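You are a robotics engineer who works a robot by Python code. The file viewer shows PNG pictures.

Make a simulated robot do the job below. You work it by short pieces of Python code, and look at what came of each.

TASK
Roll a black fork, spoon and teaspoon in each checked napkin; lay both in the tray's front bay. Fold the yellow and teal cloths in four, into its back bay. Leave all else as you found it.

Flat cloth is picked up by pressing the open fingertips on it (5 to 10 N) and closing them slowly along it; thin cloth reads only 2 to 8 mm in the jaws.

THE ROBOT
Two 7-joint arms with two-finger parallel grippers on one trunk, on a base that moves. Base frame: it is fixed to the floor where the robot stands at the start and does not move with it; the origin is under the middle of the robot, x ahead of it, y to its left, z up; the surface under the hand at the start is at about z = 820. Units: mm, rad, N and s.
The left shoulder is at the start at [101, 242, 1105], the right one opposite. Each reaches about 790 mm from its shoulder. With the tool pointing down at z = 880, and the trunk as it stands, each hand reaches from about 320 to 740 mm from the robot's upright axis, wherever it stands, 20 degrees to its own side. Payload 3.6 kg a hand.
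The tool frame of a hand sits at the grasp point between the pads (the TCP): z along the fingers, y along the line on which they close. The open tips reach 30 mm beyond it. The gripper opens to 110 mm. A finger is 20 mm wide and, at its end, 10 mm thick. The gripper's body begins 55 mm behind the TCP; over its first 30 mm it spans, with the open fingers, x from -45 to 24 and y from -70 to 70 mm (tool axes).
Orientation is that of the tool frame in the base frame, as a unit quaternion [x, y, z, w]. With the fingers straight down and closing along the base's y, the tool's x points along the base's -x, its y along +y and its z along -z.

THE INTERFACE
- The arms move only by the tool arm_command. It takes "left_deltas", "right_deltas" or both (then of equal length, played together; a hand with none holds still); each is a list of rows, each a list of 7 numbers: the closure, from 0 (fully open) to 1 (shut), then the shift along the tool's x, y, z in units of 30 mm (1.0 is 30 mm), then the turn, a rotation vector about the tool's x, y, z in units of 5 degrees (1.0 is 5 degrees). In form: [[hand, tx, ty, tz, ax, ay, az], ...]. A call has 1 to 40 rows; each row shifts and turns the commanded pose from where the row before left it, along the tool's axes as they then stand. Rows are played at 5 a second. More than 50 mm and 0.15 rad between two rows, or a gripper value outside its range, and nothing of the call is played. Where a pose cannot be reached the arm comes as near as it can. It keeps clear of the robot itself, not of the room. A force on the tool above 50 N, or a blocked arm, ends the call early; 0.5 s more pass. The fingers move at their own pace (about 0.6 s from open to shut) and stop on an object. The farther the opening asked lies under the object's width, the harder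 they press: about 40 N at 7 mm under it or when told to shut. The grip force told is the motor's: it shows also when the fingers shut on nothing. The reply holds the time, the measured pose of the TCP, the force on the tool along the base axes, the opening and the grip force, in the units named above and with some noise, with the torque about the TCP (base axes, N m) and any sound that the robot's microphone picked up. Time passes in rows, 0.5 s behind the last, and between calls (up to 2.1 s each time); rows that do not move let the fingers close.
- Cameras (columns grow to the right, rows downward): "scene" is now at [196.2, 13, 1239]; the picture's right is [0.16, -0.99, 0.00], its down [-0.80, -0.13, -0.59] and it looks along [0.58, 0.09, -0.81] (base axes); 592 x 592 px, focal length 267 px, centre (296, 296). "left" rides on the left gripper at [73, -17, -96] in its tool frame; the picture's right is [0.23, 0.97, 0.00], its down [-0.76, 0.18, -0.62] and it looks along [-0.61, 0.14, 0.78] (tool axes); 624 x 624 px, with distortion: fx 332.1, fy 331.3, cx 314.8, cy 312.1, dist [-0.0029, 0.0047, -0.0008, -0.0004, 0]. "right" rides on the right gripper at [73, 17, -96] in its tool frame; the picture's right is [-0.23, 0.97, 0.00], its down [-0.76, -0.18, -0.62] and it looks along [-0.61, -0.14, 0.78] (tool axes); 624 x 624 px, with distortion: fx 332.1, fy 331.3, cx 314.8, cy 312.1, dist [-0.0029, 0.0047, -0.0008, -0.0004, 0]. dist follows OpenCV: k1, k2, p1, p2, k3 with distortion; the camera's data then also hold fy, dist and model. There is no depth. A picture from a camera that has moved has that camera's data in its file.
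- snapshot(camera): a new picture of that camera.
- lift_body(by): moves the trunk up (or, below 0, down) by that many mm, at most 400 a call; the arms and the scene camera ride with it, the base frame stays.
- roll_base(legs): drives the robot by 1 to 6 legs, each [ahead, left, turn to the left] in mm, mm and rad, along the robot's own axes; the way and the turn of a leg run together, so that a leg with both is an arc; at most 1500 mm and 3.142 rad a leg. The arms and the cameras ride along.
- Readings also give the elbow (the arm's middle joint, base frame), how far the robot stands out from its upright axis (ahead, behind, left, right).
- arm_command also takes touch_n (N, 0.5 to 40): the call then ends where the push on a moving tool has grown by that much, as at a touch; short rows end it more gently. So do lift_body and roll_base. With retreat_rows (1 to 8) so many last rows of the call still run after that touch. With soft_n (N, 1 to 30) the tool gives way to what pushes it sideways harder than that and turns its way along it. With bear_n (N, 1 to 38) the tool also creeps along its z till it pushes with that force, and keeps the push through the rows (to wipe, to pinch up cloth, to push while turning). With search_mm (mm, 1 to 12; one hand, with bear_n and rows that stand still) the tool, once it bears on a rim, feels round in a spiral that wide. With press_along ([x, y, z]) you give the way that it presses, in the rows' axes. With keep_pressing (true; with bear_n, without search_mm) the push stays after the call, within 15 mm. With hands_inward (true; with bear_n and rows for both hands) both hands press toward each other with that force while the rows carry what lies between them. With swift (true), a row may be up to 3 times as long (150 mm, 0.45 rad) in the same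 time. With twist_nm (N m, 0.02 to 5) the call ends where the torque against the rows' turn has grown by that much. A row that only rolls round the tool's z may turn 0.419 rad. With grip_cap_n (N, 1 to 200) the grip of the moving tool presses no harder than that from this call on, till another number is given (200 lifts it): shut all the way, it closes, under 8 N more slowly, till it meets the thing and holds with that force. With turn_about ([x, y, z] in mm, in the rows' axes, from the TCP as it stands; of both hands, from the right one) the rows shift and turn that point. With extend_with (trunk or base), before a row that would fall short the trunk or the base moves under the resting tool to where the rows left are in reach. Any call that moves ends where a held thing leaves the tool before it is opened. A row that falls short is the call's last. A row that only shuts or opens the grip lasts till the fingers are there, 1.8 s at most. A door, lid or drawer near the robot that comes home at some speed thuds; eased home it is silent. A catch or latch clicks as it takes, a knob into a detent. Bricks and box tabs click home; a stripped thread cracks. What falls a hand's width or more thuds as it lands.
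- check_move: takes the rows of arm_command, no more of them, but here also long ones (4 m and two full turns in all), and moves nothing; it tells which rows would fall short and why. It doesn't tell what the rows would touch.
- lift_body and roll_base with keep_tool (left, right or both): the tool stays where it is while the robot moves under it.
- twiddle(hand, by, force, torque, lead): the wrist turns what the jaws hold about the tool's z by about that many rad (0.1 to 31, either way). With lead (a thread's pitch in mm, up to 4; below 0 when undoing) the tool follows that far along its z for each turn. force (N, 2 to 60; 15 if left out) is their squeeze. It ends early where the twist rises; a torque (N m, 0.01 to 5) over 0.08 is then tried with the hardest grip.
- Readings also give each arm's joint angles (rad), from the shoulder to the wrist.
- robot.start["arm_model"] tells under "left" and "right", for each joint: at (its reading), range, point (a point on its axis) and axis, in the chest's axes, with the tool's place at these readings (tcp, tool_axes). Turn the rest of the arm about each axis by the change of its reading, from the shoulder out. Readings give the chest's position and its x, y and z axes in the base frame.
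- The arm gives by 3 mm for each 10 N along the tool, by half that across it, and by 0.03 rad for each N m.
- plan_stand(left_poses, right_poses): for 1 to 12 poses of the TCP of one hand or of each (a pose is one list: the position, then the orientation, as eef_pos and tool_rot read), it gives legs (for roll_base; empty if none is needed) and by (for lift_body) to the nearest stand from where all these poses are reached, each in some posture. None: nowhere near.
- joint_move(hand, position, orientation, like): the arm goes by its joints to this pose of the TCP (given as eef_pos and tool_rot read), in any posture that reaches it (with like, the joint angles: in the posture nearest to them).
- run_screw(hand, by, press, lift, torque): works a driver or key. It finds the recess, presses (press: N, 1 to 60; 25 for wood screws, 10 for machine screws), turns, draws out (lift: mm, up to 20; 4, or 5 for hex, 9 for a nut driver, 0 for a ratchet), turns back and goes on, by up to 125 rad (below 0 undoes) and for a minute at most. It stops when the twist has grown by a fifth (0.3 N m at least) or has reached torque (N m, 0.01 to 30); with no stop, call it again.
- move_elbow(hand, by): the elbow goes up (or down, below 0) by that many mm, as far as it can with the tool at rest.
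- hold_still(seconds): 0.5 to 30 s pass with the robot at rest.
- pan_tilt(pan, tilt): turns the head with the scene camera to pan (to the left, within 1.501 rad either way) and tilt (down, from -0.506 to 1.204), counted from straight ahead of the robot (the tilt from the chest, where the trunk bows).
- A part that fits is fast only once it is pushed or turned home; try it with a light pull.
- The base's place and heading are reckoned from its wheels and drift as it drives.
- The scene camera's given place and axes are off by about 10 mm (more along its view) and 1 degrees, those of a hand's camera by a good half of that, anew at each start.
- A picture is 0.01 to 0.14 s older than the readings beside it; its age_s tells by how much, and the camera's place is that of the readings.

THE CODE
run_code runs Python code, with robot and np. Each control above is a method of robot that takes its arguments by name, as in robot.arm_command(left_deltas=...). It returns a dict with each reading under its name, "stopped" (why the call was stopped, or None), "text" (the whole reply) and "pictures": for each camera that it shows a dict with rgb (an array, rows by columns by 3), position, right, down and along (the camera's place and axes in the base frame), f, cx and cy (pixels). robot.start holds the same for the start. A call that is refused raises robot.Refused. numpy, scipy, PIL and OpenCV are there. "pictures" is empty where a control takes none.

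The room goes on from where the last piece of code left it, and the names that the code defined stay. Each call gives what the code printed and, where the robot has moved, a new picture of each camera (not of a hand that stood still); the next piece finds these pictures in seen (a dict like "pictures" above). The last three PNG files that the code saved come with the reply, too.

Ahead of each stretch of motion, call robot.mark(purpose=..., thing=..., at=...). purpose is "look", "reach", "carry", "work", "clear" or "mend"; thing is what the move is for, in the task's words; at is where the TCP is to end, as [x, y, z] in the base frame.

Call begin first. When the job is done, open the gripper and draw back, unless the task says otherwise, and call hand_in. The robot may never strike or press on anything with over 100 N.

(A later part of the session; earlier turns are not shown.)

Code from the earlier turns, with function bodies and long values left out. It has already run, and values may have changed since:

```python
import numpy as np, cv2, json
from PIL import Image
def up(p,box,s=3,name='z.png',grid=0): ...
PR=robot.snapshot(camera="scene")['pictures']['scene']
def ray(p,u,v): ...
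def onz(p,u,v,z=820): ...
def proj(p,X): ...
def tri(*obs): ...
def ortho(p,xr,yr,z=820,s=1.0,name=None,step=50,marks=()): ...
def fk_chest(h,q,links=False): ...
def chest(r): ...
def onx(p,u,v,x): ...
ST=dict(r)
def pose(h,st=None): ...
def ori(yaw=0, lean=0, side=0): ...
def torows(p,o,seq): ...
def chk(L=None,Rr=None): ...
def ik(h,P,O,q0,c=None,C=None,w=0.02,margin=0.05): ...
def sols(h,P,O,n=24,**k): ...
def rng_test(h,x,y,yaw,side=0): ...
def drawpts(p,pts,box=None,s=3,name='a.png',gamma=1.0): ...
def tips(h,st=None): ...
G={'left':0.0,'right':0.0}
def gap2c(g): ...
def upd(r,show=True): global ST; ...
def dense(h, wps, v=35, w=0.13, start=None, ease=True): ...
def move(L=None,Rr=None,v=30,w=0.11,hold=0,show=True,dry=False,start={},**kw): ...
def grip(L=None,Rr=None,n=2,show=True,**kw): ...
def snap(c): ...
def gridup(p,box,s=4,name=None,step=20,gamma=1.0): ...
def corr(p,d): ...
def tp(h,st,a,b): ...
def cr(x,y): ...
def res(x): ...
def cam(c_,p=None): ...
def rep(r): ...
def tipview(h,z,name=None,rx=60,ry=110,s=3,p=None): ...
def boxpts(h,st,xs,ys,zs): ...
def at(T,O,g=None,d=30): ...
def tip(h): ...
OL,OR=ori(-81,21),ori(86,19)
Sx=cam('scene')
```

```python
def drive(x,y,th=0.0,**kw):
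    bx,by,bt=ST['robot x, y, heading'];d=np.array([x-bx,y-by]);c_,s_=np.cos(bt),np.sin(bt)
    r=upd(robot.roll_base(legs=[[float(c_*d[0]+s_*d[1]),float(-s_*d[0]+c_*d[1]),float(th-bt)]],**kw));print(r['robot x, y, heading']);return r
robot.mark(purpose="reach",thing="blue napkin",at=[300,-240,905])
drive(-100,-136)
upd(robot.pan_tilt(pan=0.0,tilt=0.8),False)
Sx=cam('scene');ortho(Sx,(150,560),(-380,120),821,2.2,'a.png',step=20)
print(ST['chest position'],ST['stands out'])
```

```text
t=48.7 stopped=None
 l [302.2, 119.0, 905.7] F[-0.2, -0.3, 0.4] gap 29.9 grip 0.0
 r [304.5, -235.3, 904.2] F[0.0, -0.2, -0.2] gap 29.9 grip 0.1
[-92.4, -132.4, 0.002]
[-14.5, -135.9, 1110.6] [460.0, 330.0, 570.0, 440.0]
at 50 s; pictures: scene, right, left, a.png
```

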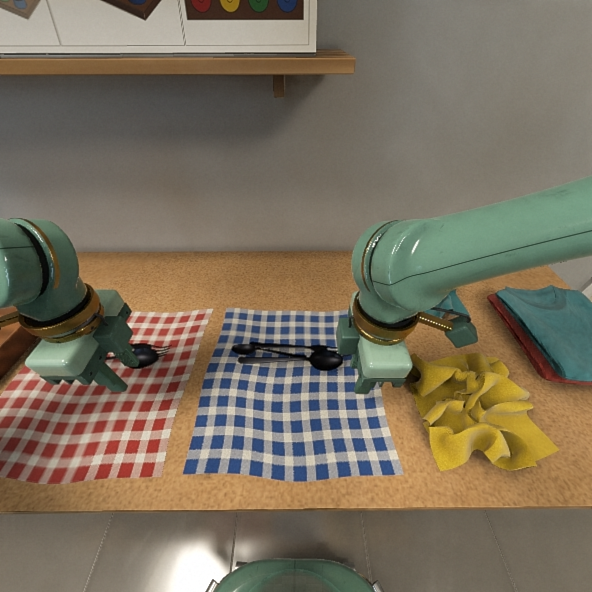

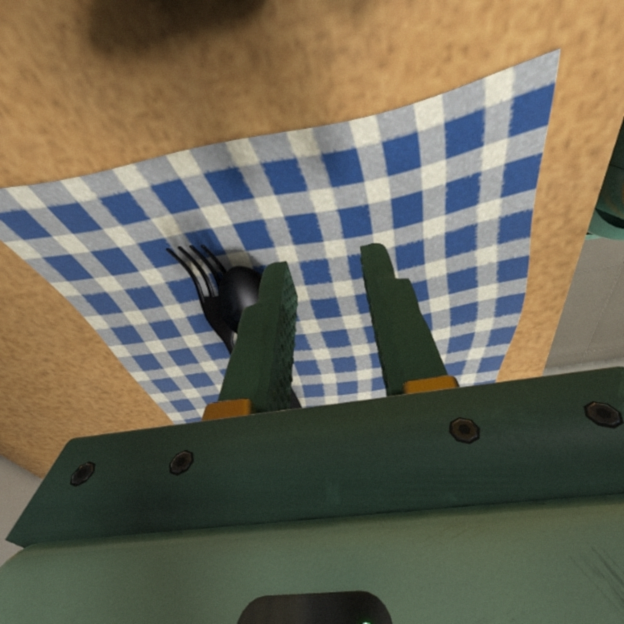

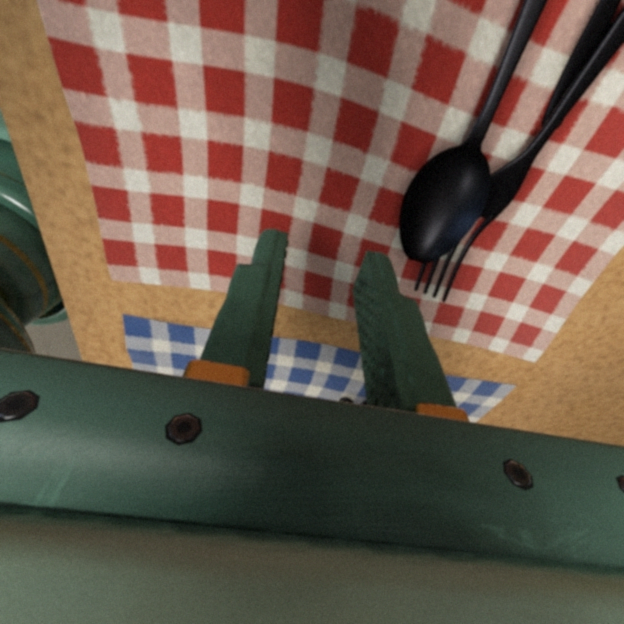

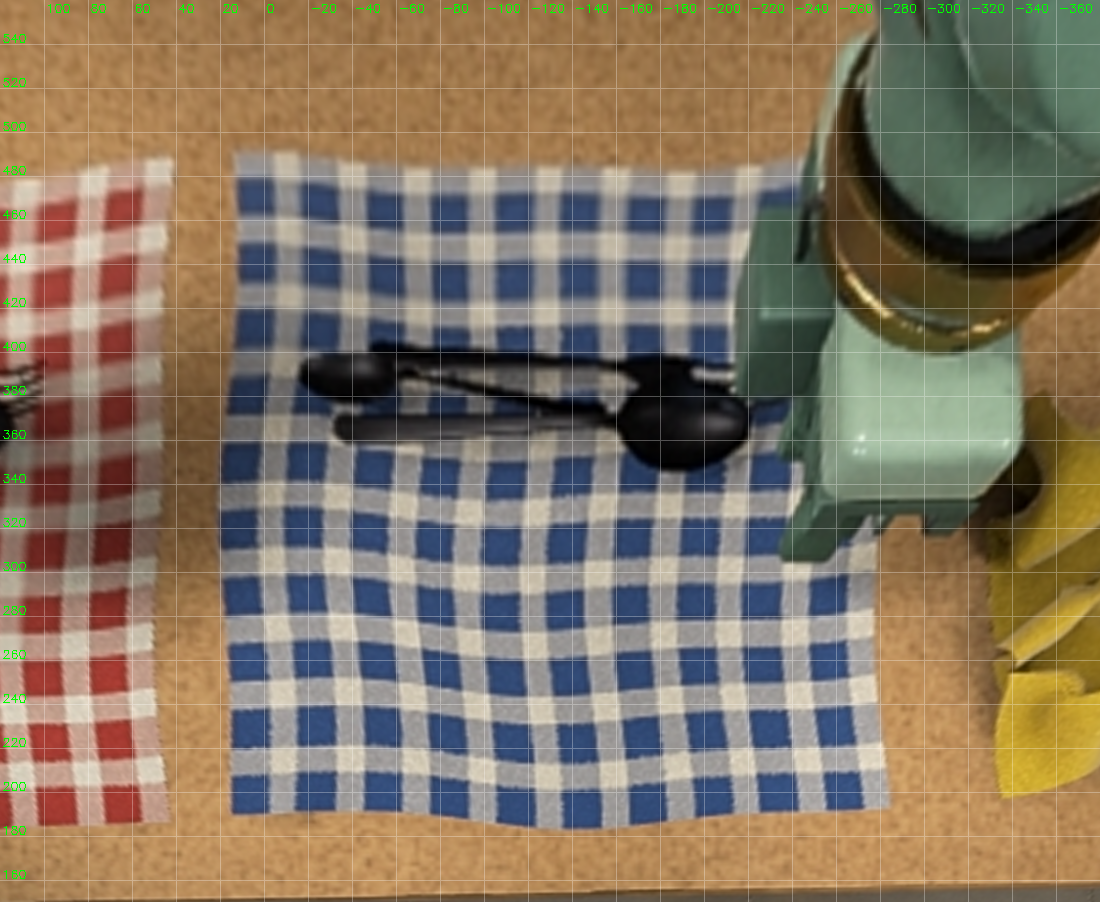

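```python
SB=Sx
robot.mark(purpose="look",thing="card on the shelf",at=list(pose('right')[0]))
upd(robot.pan_tilt(pan=0.45,tilt=0.0),False)
SC=cam('scene');up(SC,(0,60,592,460),2,'a.png')
upd(robot.pan_tilt(pan=0.0,tilt=0.8),False)
```

```text
at 53 s; pictures: scene, a.png
```

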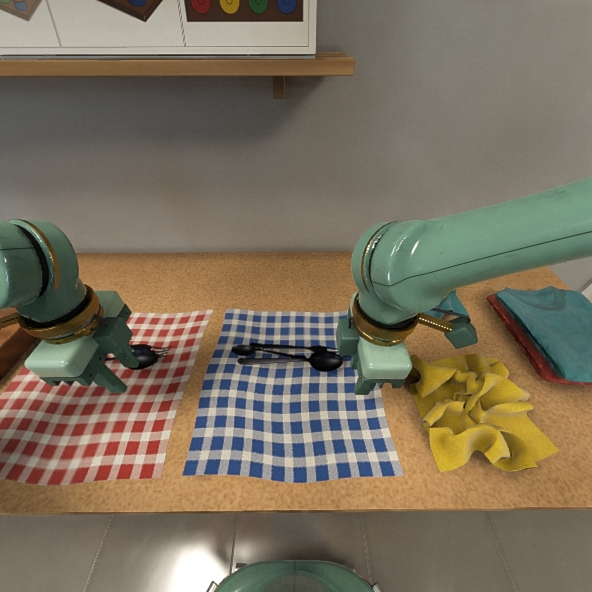

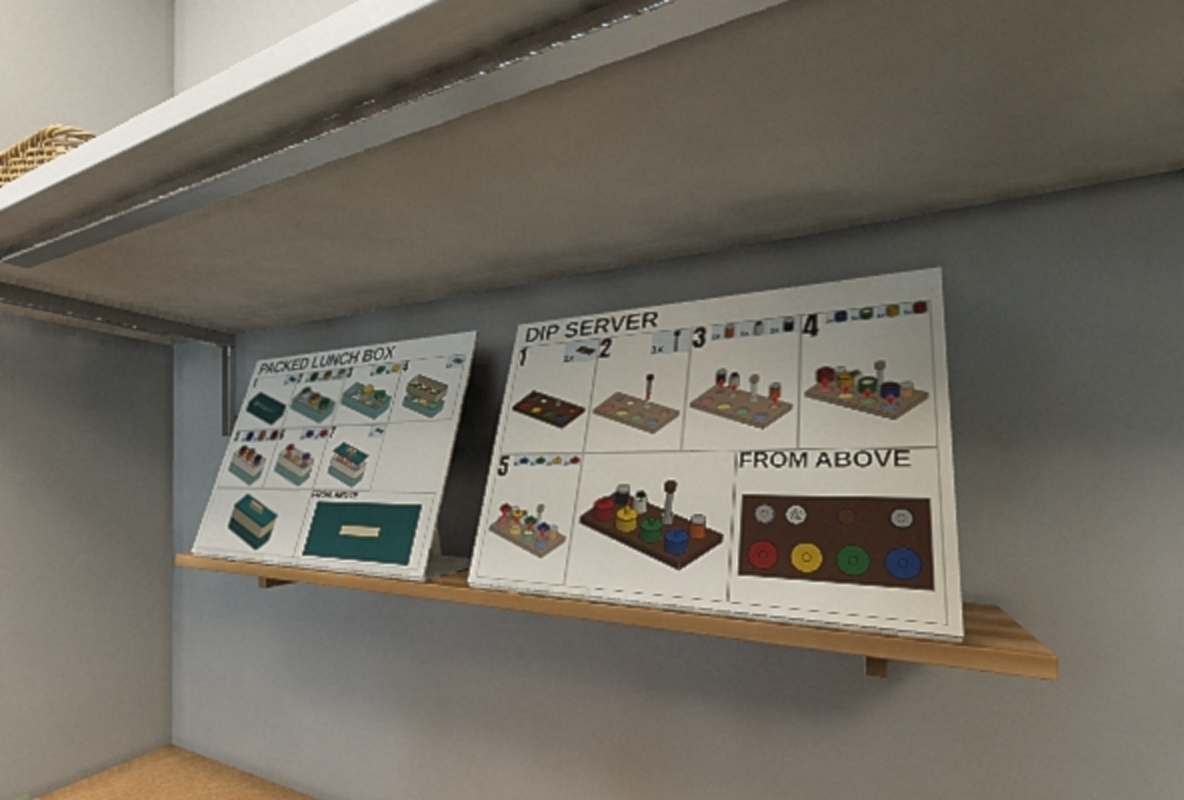

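```python
print('shelf corner',tri((SC,528,398),(SB,354,73)),'card corner',tri((SC,481,380),(SB,316,54),(cam('scene',PR),96,29)))
robot.mark(purpose="reach",thing="far edge of the blue napkin",at=[463,-48,868])
r=move(L=[at([430,-20,872],ori(-90),36),at([463,-48,838],ori(-90),36)],Rr=[at([430,-222,872],ori(90),36),at([463,-218,838],ori(90),36)],v=28,hold=1)
Image.fromarray(np.hstack([tipview('left',821,rx=110,ry=90,s=3.2),tipview('right',821,rx=110,ry=90,s=3.2)])).save('a.png')
```

```text
shelf corner (array([ 582.1, -214.2, 1198.3]), [0.0, 0.0]) card corner (array([ 550.1, -160.4, 1221.2]), [4.1, 1.5, 3.6])
t=55.3 stopped=None
 l [462.9, -48.1, 868.0] F[0.1, -0.1, -0.2] gap 36.0 grip 0.0
 r [462.8, -217.3, 868.3] F[0.1, -0.2, -0.2] gap 35.7 grip 0.1
Traceback (most recent call last):
  File "code24", line 5, in <module>
    Image.fromarray(np.hstack([tipview('left',821,rx=110,ry=90,s=3.2),tipview('right',821,rx=110,ry=90,s=3.2)])).save('a.png')
                    ~~~~~~~~~^^^^^^^^^^^^^^^^^^^^^^^^^^^^^^^^^^^^^^^^^^^^^^^^^^^^^^^^^^^^^^^^^^^^^^^^^^^^^^^^^^
ValueError: all the input array dimensions except for the concatenation axis must match exactly, but along dimension 0, the array at index 0 has size 704 and the array at index 1 has size 705
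at 55 s; pictures: scene, right, left
```

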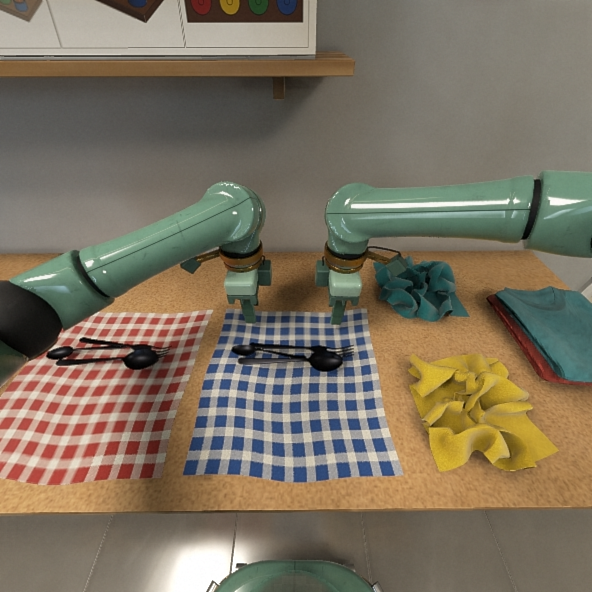

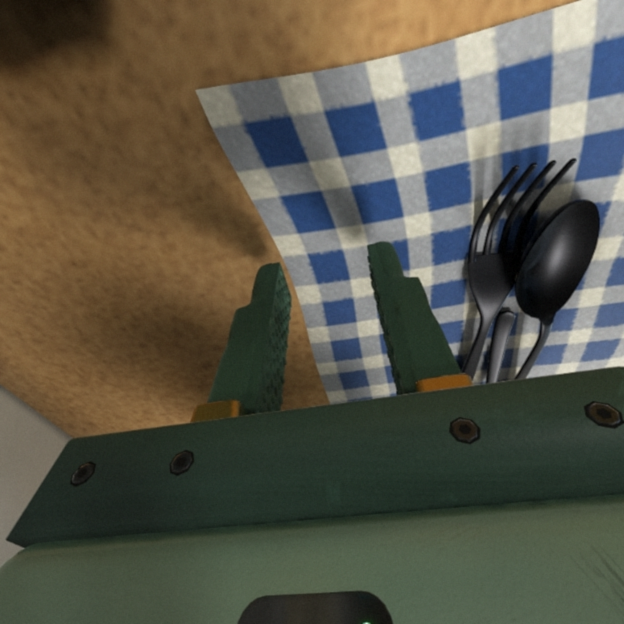

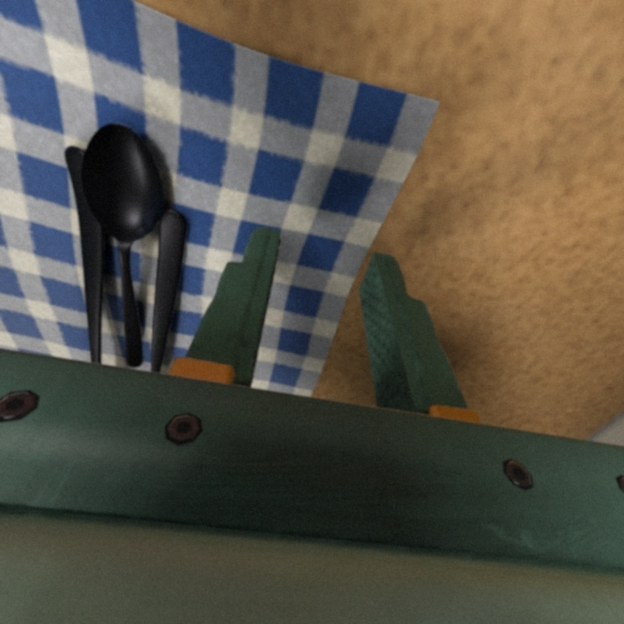

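```python
def hcat(ims,name='a.png'):
    h=min(i.shape[0] for i in ims);Image.fromarray(np.hstack([i[:h] for i in ims])).save(name)
def both(z,rx=110,ry=90,s=3.2,name='a.png'): hcat([tipview(h,z,rx=rx,ry=ry,s=s) for h in('left','right')],name)
both(821)
```

```text
at 55 s; pictures: a.png
```

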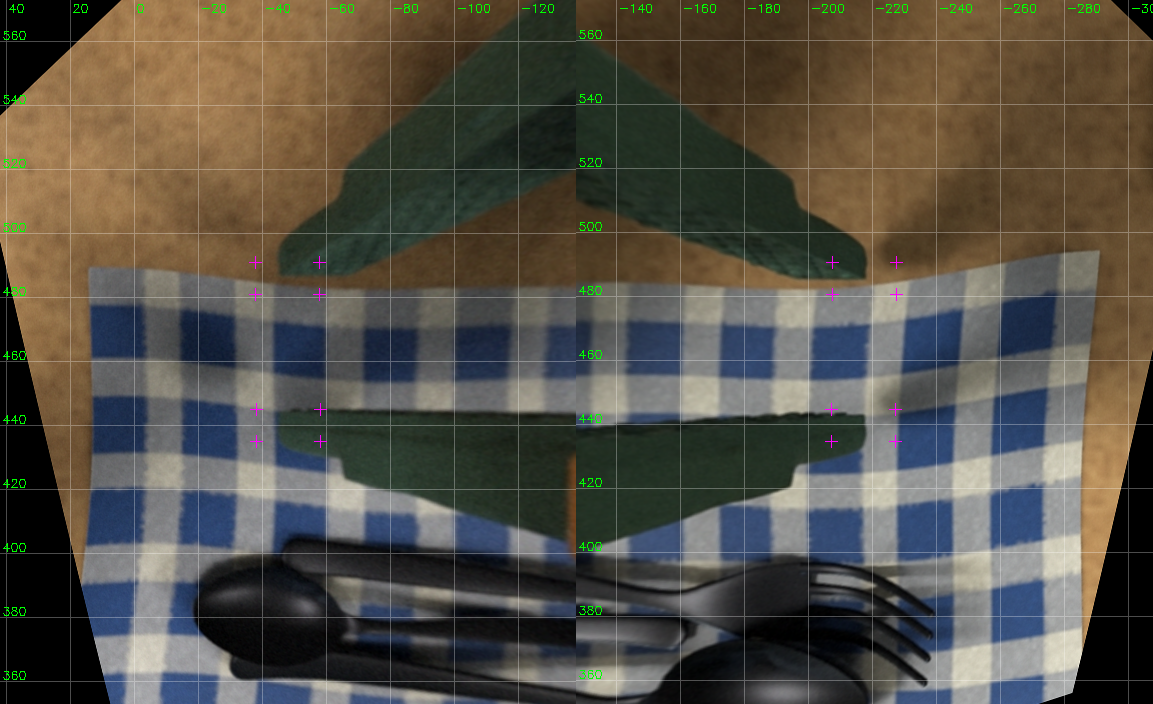

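```python
def pinch(hs,bear=6,n=8,shift=None,show=True,end=0.0):
    out={}
    for h in hs:
        P,O=pose(h);g0=G[h];sh=np.zeros(3) if shift is None else np.array(shift[h] if isinstance(shift,dict) else shift,float)
        d=O.inv().apply(sh)/n/30;g1=gap2c(end)
        out[h+'_deltas']=[[g0,0,0,0,0,0,0]]*2+[[float(g0+(g1-g0)*(i+1)/n),*map(float,d),0,0,0] for i in range(n)]+[[g1,0,0,0,0,0,0]]
        G[h]=g1
    return upd(robot.arm_command(**out,bear_n=bear),show)
robot.mark(purpose="reach",thing="far edge of the blue napkin",at=[459,-48,850])
r=move(L=[at([459,-48,822],ori(-90),36)],Rr=[at([459,-218,822],ori(90),36)],v=8)
robot.mark(purpose="work",thing="pinch the blue napkin's edge",at=[447,-48,849])
r=pinch(['left','right'],6,8,[-12,0,0])
```

```text
t=56.3 stopped=None
 l [458.8, -48.1, 851.9] F[0.2, 0.1, 0.0] gap 36.0 grip 0.0
 r [458.6, -218.6, 851.7] F[0.3, -0.1, -0.2] gap 35.7 grip 0.0
t=59.0 stopped=None
 l [447.6, -48.8, 848.5] F[3.1, -1.9, 5.4] gap 1.7 grip 23.7
 r [448.3, -217.9, 849.4] F[2.5, 0.8, 5.0] gap 0.3 grip 0.2
at 59 s; pictures: scene, right, left
```

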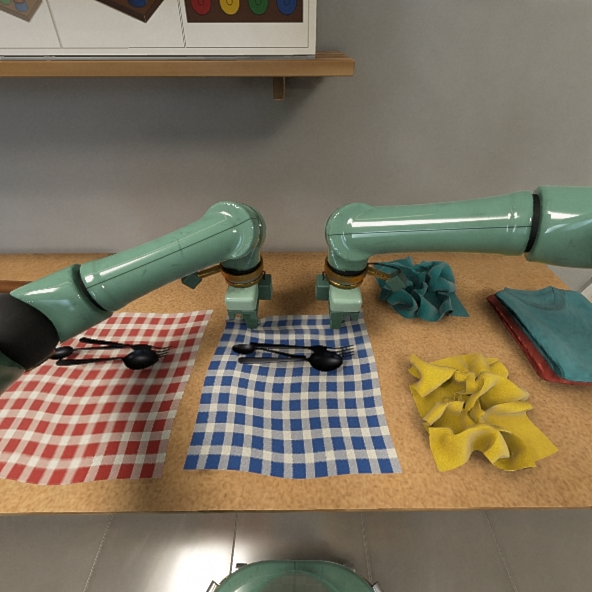

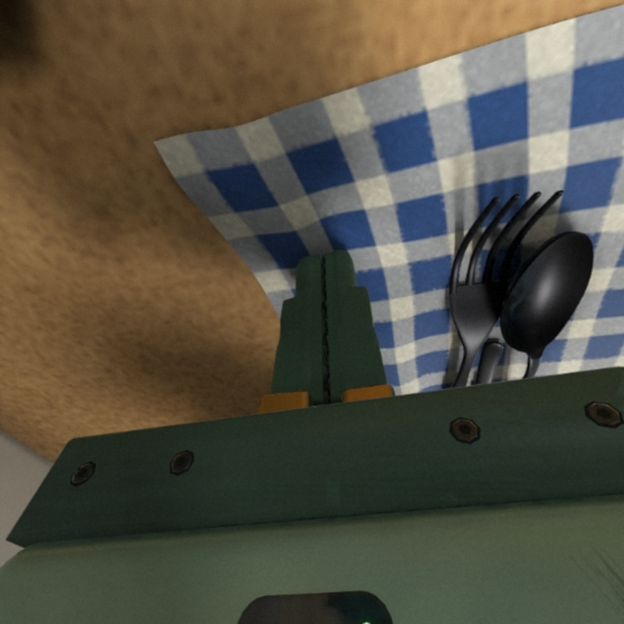

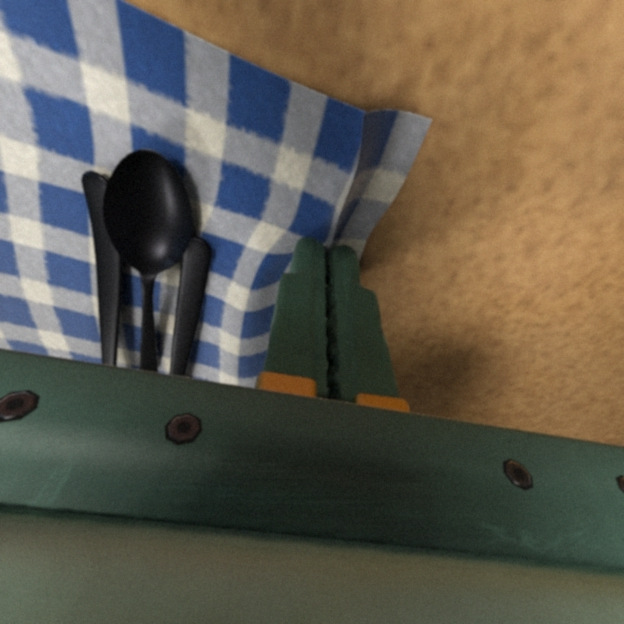

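```python
both(821)
hcat([drawpts(snap('left'),[],(200,60,480,340),2.4,None,0.8),drawpts(snap('right'),[],(130,80,410,360),2.4,None,0.8)],'b.png')
up(snap('scene'),(200,270,400,400),6,'c.png')
```

```text
at 59 s; pictures: a.png, b.png, c.png
```

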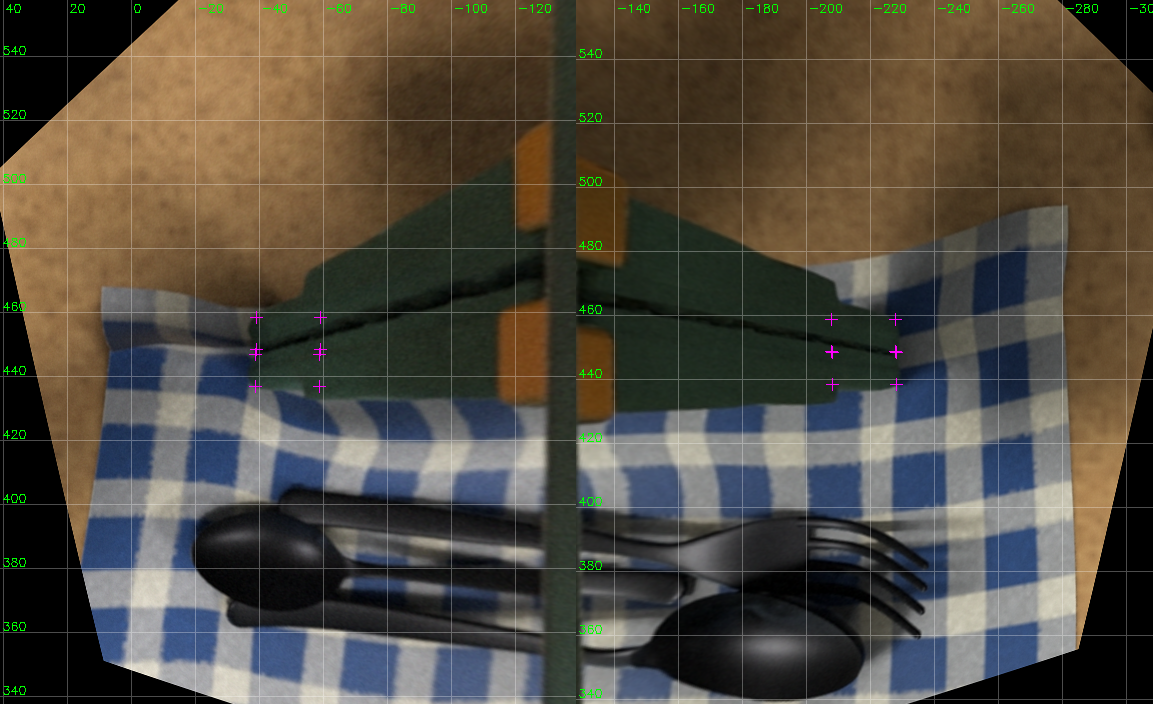

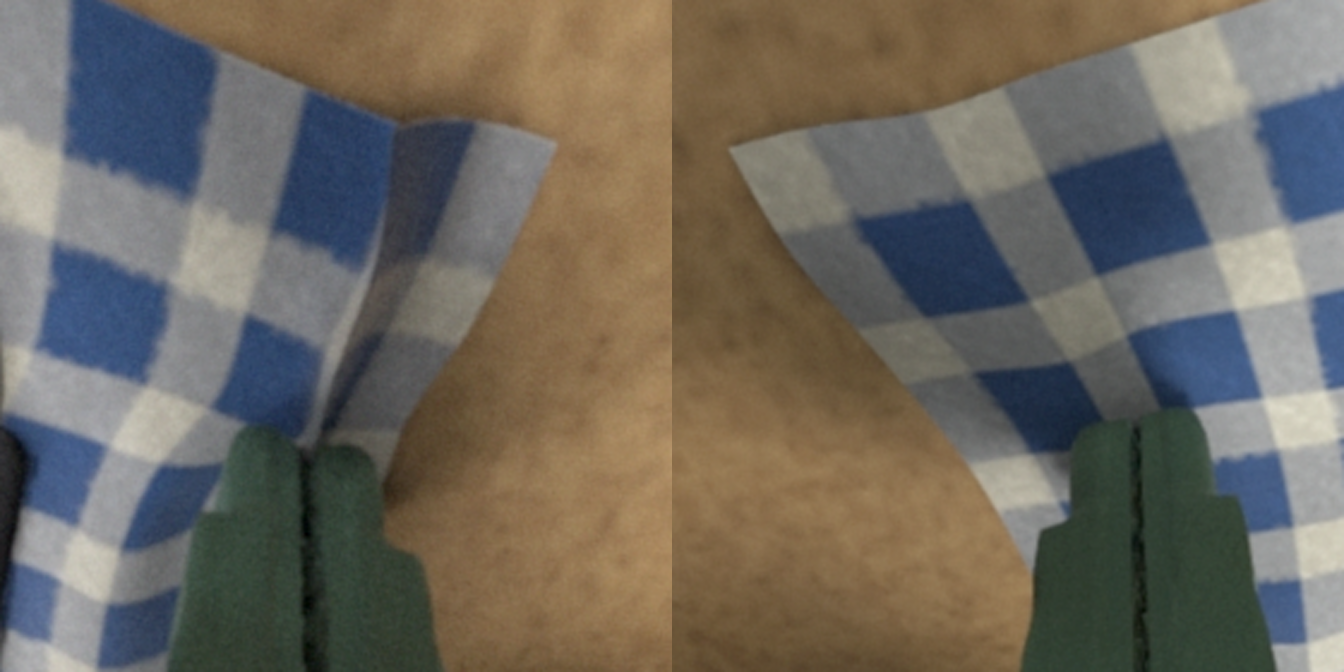

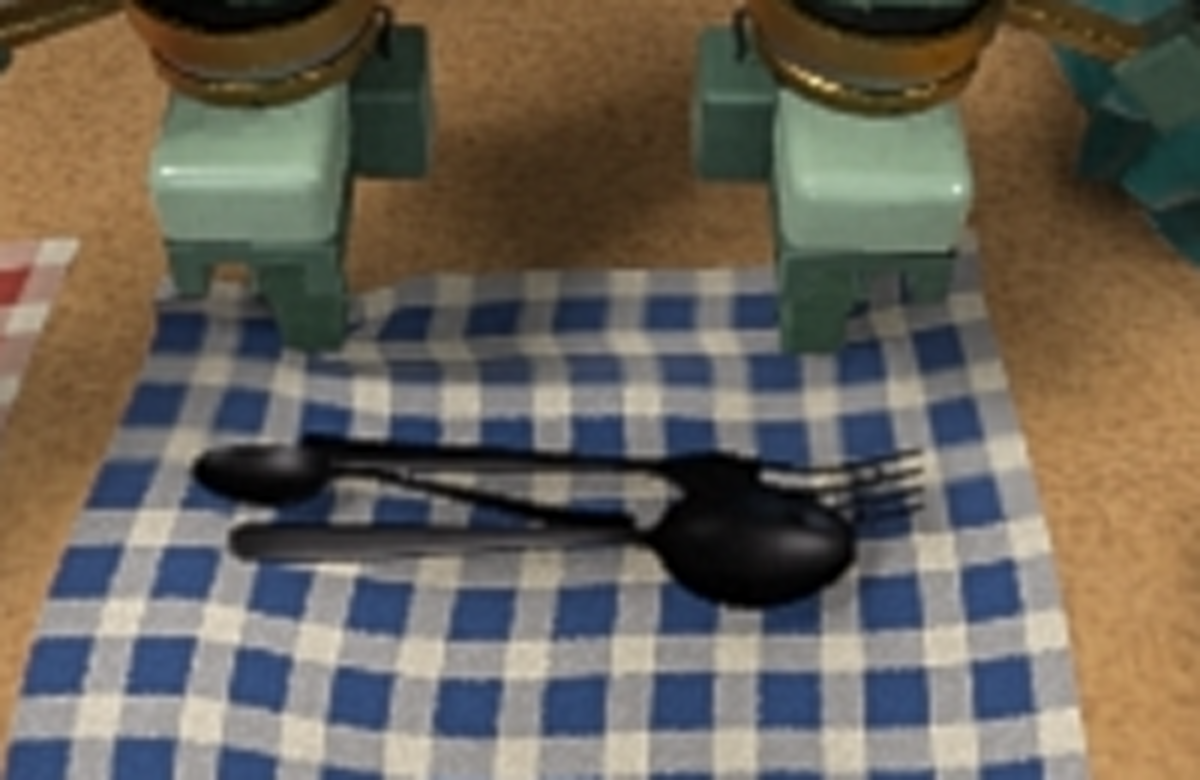

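```python
robot.mark(purpose="mend",thing="pinch the blue napkin's edge",at=[448,-218,849])
r=move(Rr=[at([448,-218,828],ori(90),4),at([448,-218,829],ori(90),46),at([448,-218,822],ori(90),46)],v=8,show=False)
r=pinch(['right'],8,10,[0,0,0])
```

```text
t=63.5 stopped=None
 l [447.4, -48.8, 848.5] F[1.7, -1.1, 4.4] gap 1.7 grip 23.7
 r [447.4, -218.5, 849.5] F[2.5, -0.5, 9.6] gap 2.0 grip 24.1
at 64 s; pictures: scene
```

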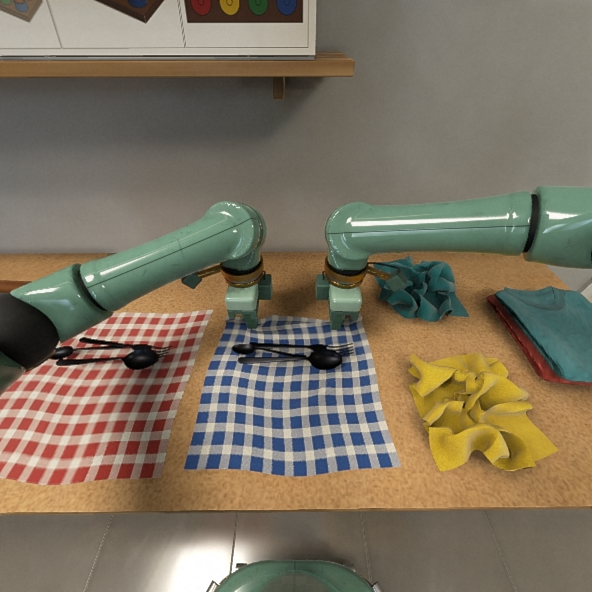

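```python
def two(x,z,lean,g=None,yl=-48,yr=-218,side=0,xr=None,gr=None):
    return at([x,yl,z],ori(-90,lean,-side),g),at([x if xr is None else xr,yr,z],ori(90,lean,side),g if gr is None else gr)
def mv2(lst,**kw): return move(L=[a for a,b in lst],Rr=[b for a,b in lst],**kw)
def views(name='a.png',box=(180,270,420,480)):
    up(snap('scene'),box,5,name)
robot.mark(purpose="work",thing="turn the blue napkin's edge over the cutlery",at=[375,-48,888])
r=mv2([two(440,848,3),two(415,864,10),two(385,862,18)],v=12,hold=1)
views()
```

```text
t=66.4 stopped=None
 l [375.6, -47.1, 887.7] F[0.3, 0.0, -0.2] gap 1.7 grip 24.1
 r [374.8, -218.5, 886.7] F[1.3, -0.1, -0.1] gap 2.0 grip 23.6
at 66 s; pictures: scene, right, left, a.png
```

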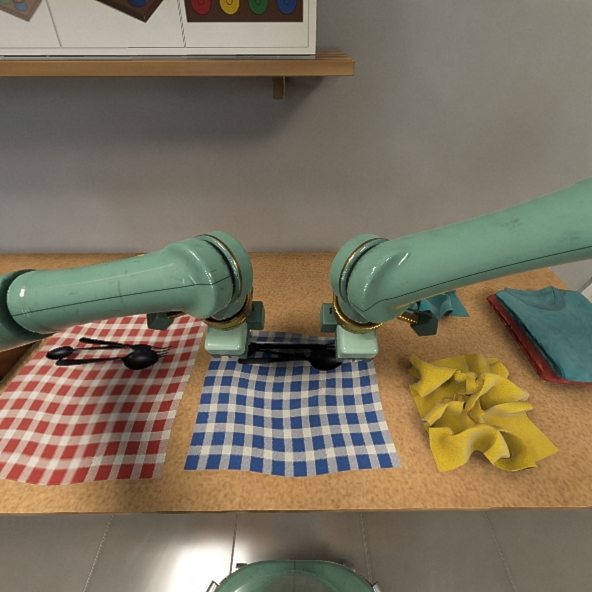

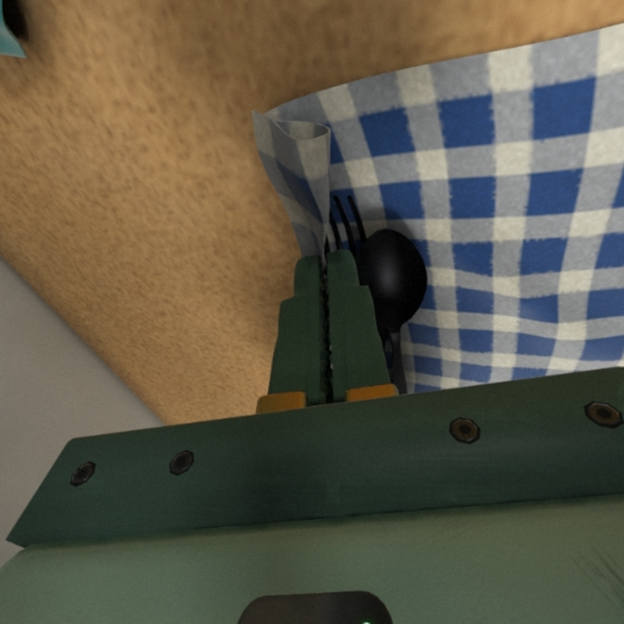

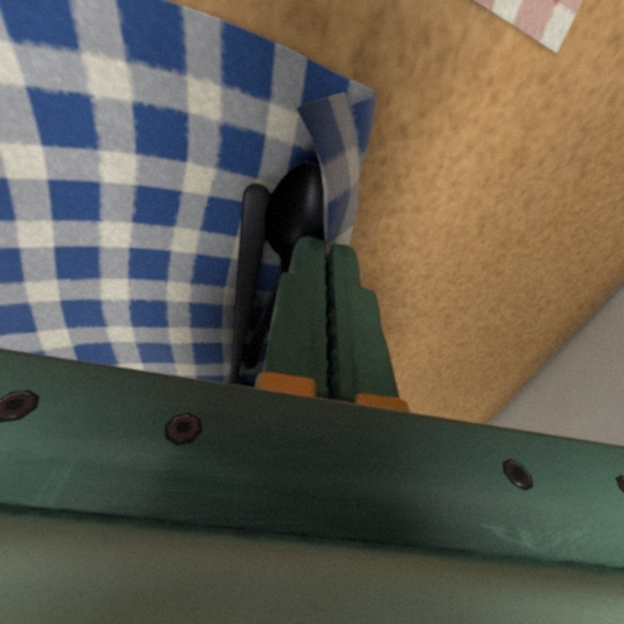

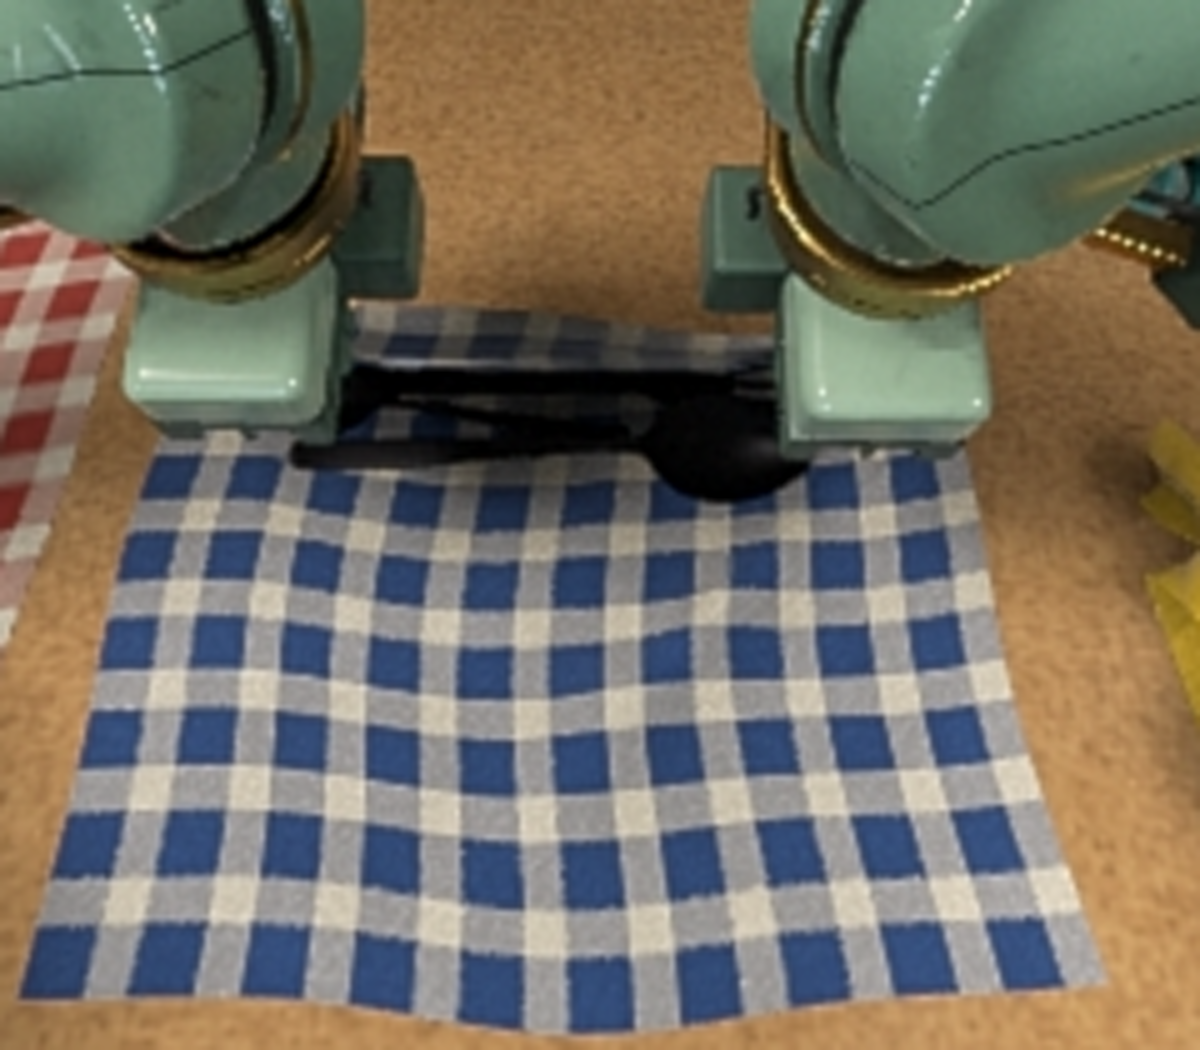

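```python
r=mv2([two(350,856,28),two(328,842,33),two(326,833,35)],v=10,hold=1)
views()
```

```text
t=68.4 stopped=None
 l [308.6, -47.4, 857.7] F[-0.2, -0.2, 0.0] gap 1.7 grip 24.1
 r [309.1, -218.0, 857.7] F[2.3, -0.2, 0.0] gap 2.0 grip 23.8
at 68 s; pictures: scene, right, left, a.png
```

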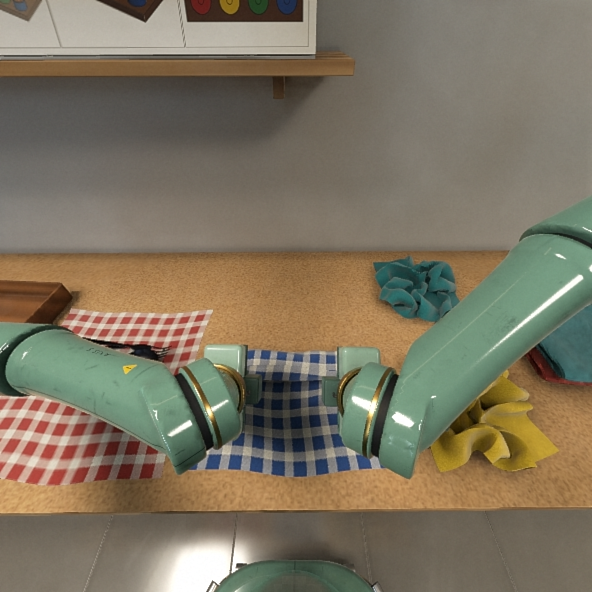

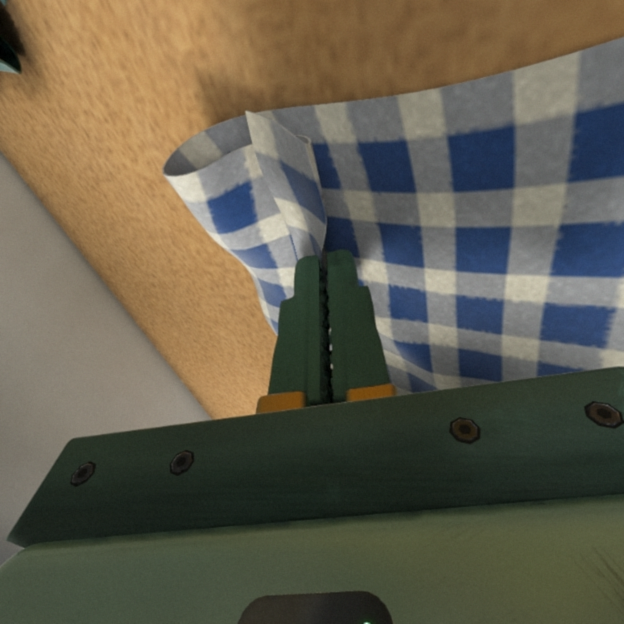

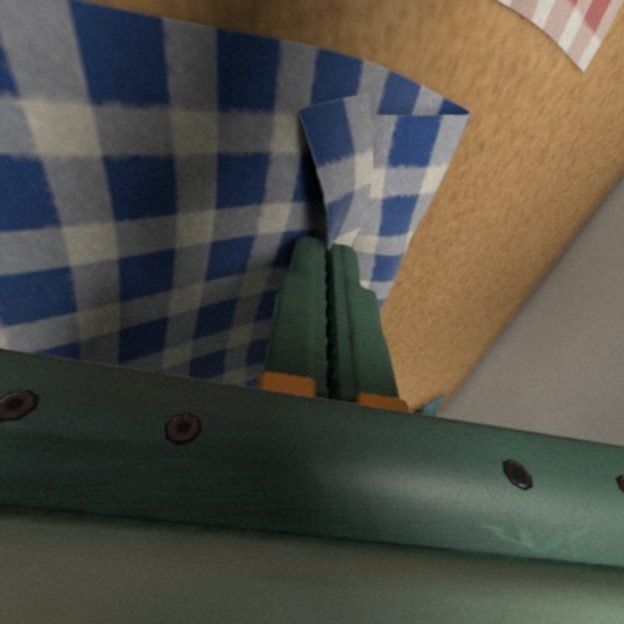

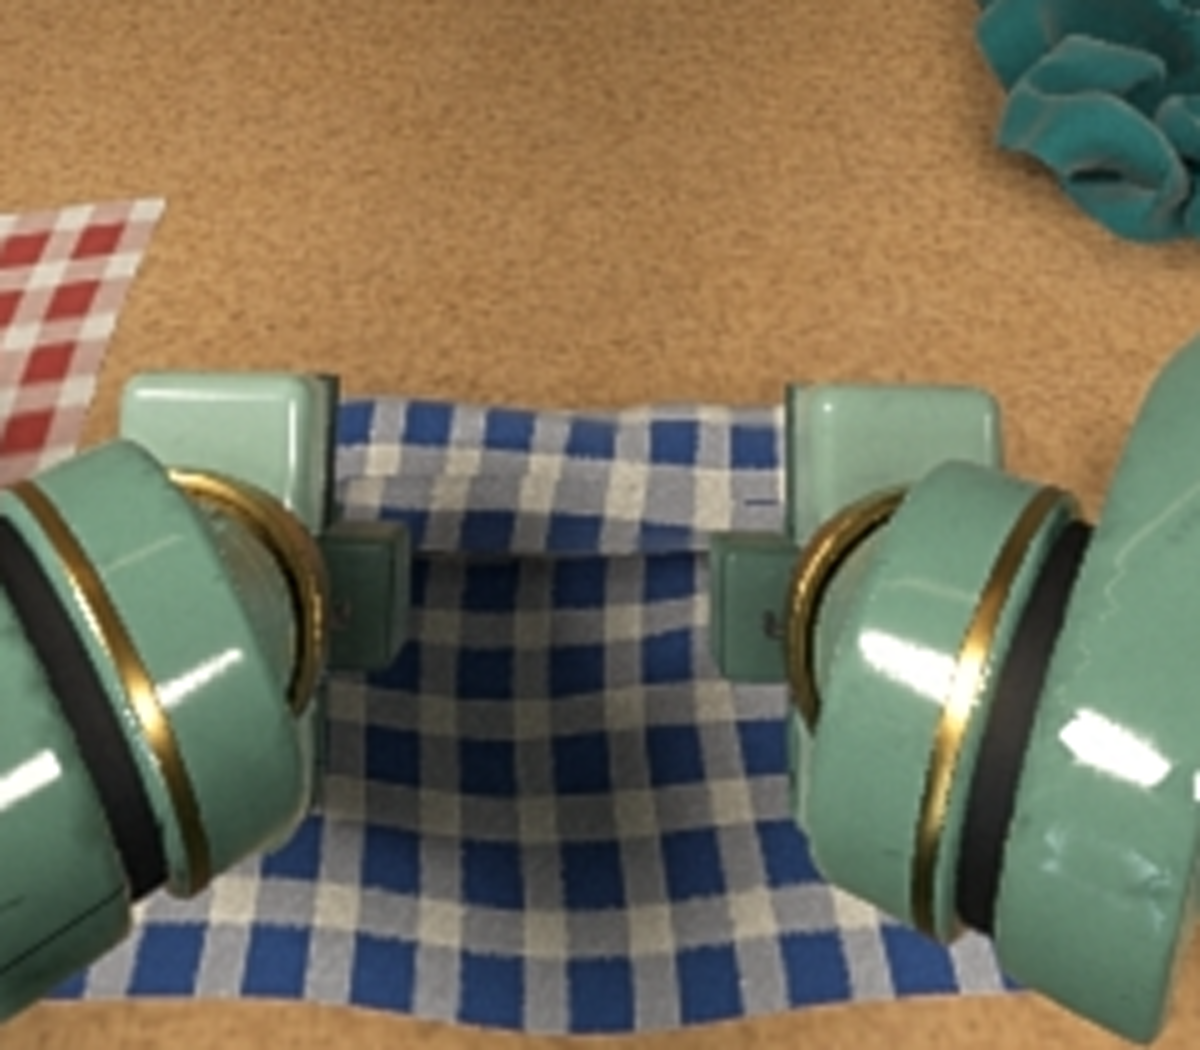

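```python
robot.mark(purpose="clear",thing="blue napkin's edge",at=[345,-60,905])
grip(16,16,n=2,show=False)
r=mv2([two(308,852,33,22),two(330,878,12,50,-60,-200),two(365,878,-10,66,-68,-192)],v=20,hold=1)
views();both(832,rx=110,ry=110,s=2.7,name='b.png')
```

```text
t=71.6 stopped=None
 l [369.9, -68.3, 908.2] F[0.1, 0.3, 0.2] gap 65.5 grip 0.1
 r [369.5, -192.2, 907.7] F[-0.4, -0.2, -0.3] gap 66.1 grip 0.0
at 72 s; pictures: scene, right, left, a.png, b.png
```

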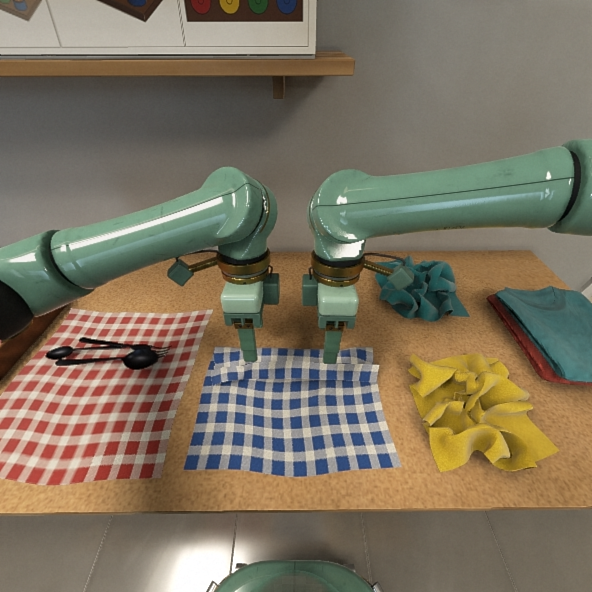

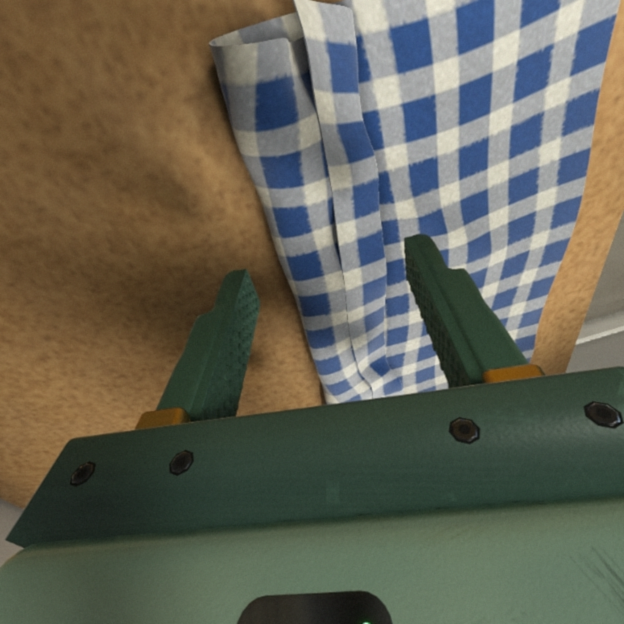

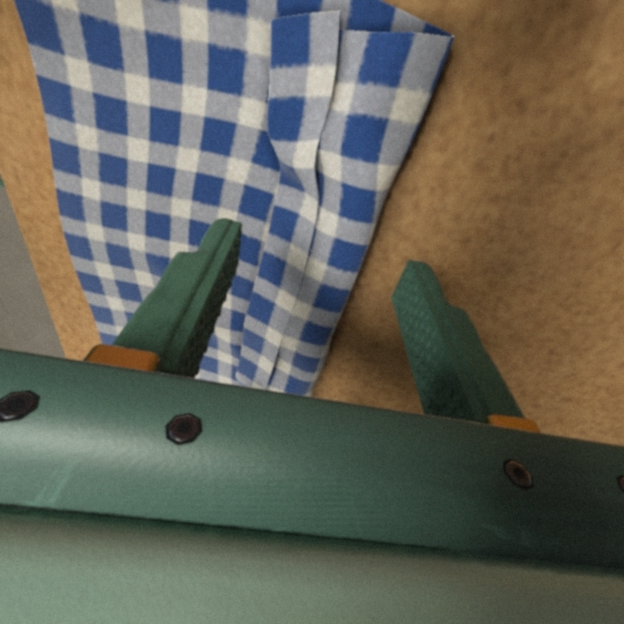

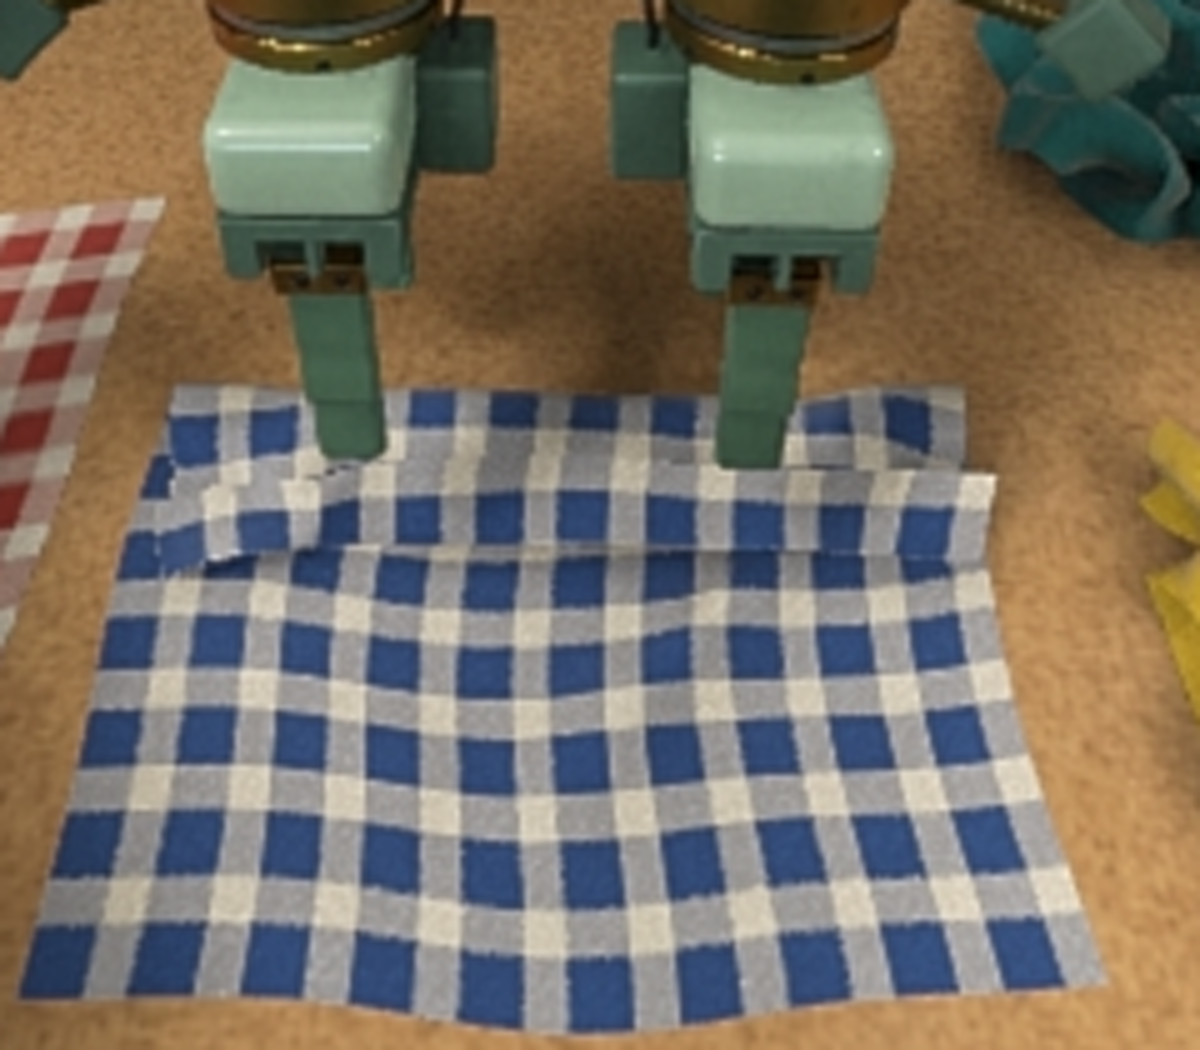

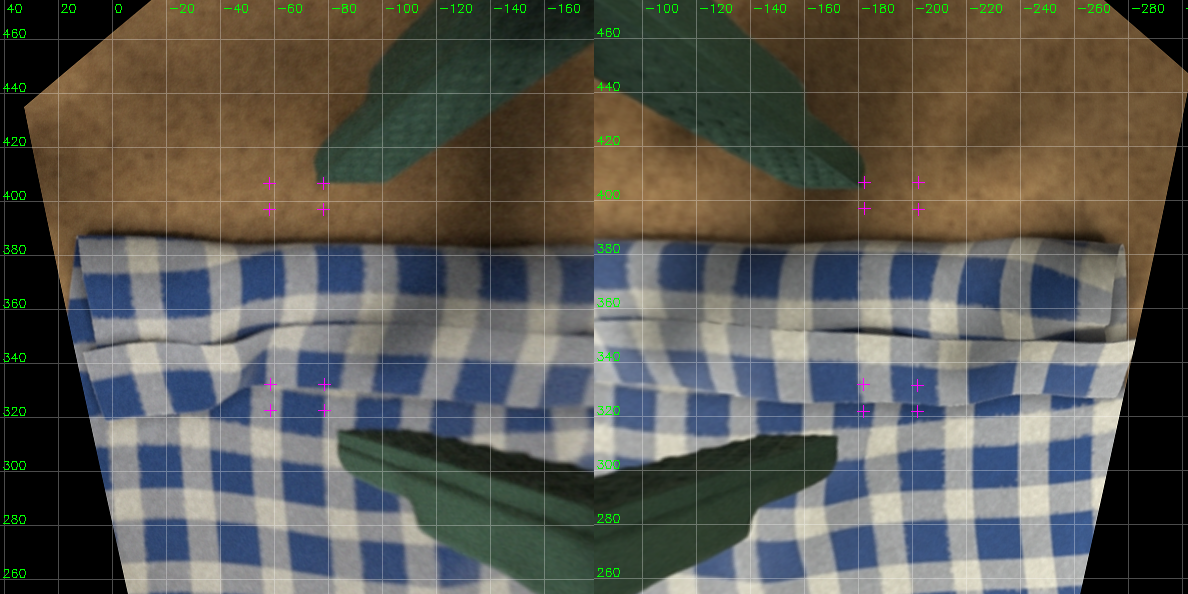

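```python
YL,YR=-68,-192
def t2(x,z,lean,g=None,**k): return two(x,z,lean,g,YL,YR,**k)
robot.mark(purpose="reach",thing="blue napkin's bundle",at=[355,-68,852])
r=mv2([t2(356,845,-3,72),t2(355,822.5,-2,72)],v=14,show=False)
robot.mark(purpose="work",thing="roll the blue napkin",at=[363,-68,852])
r=mv2([t2(362,822.5,-2,46),t2(363,822.5,-2,0)],v=2,hold=3,grip_cap_n=14)
views();print(ST['left_elbow'],ST['right_elbow'])
```

```text
t=78.9 stopped=None
 l [364.1, -68.8, 853.2] F[-1.8, -1.1, 2.1] gap 14.5 grip 11.9
 r [364.8, -191.6, 858.0] F[2.4, -1.7, 13.4] gap 18.0 grip 11.5
[279.1, 202.0, 997.1] [305.9, -459.0, 1139.0]
at 79 s; pictures: scene, right, left, a.png
```

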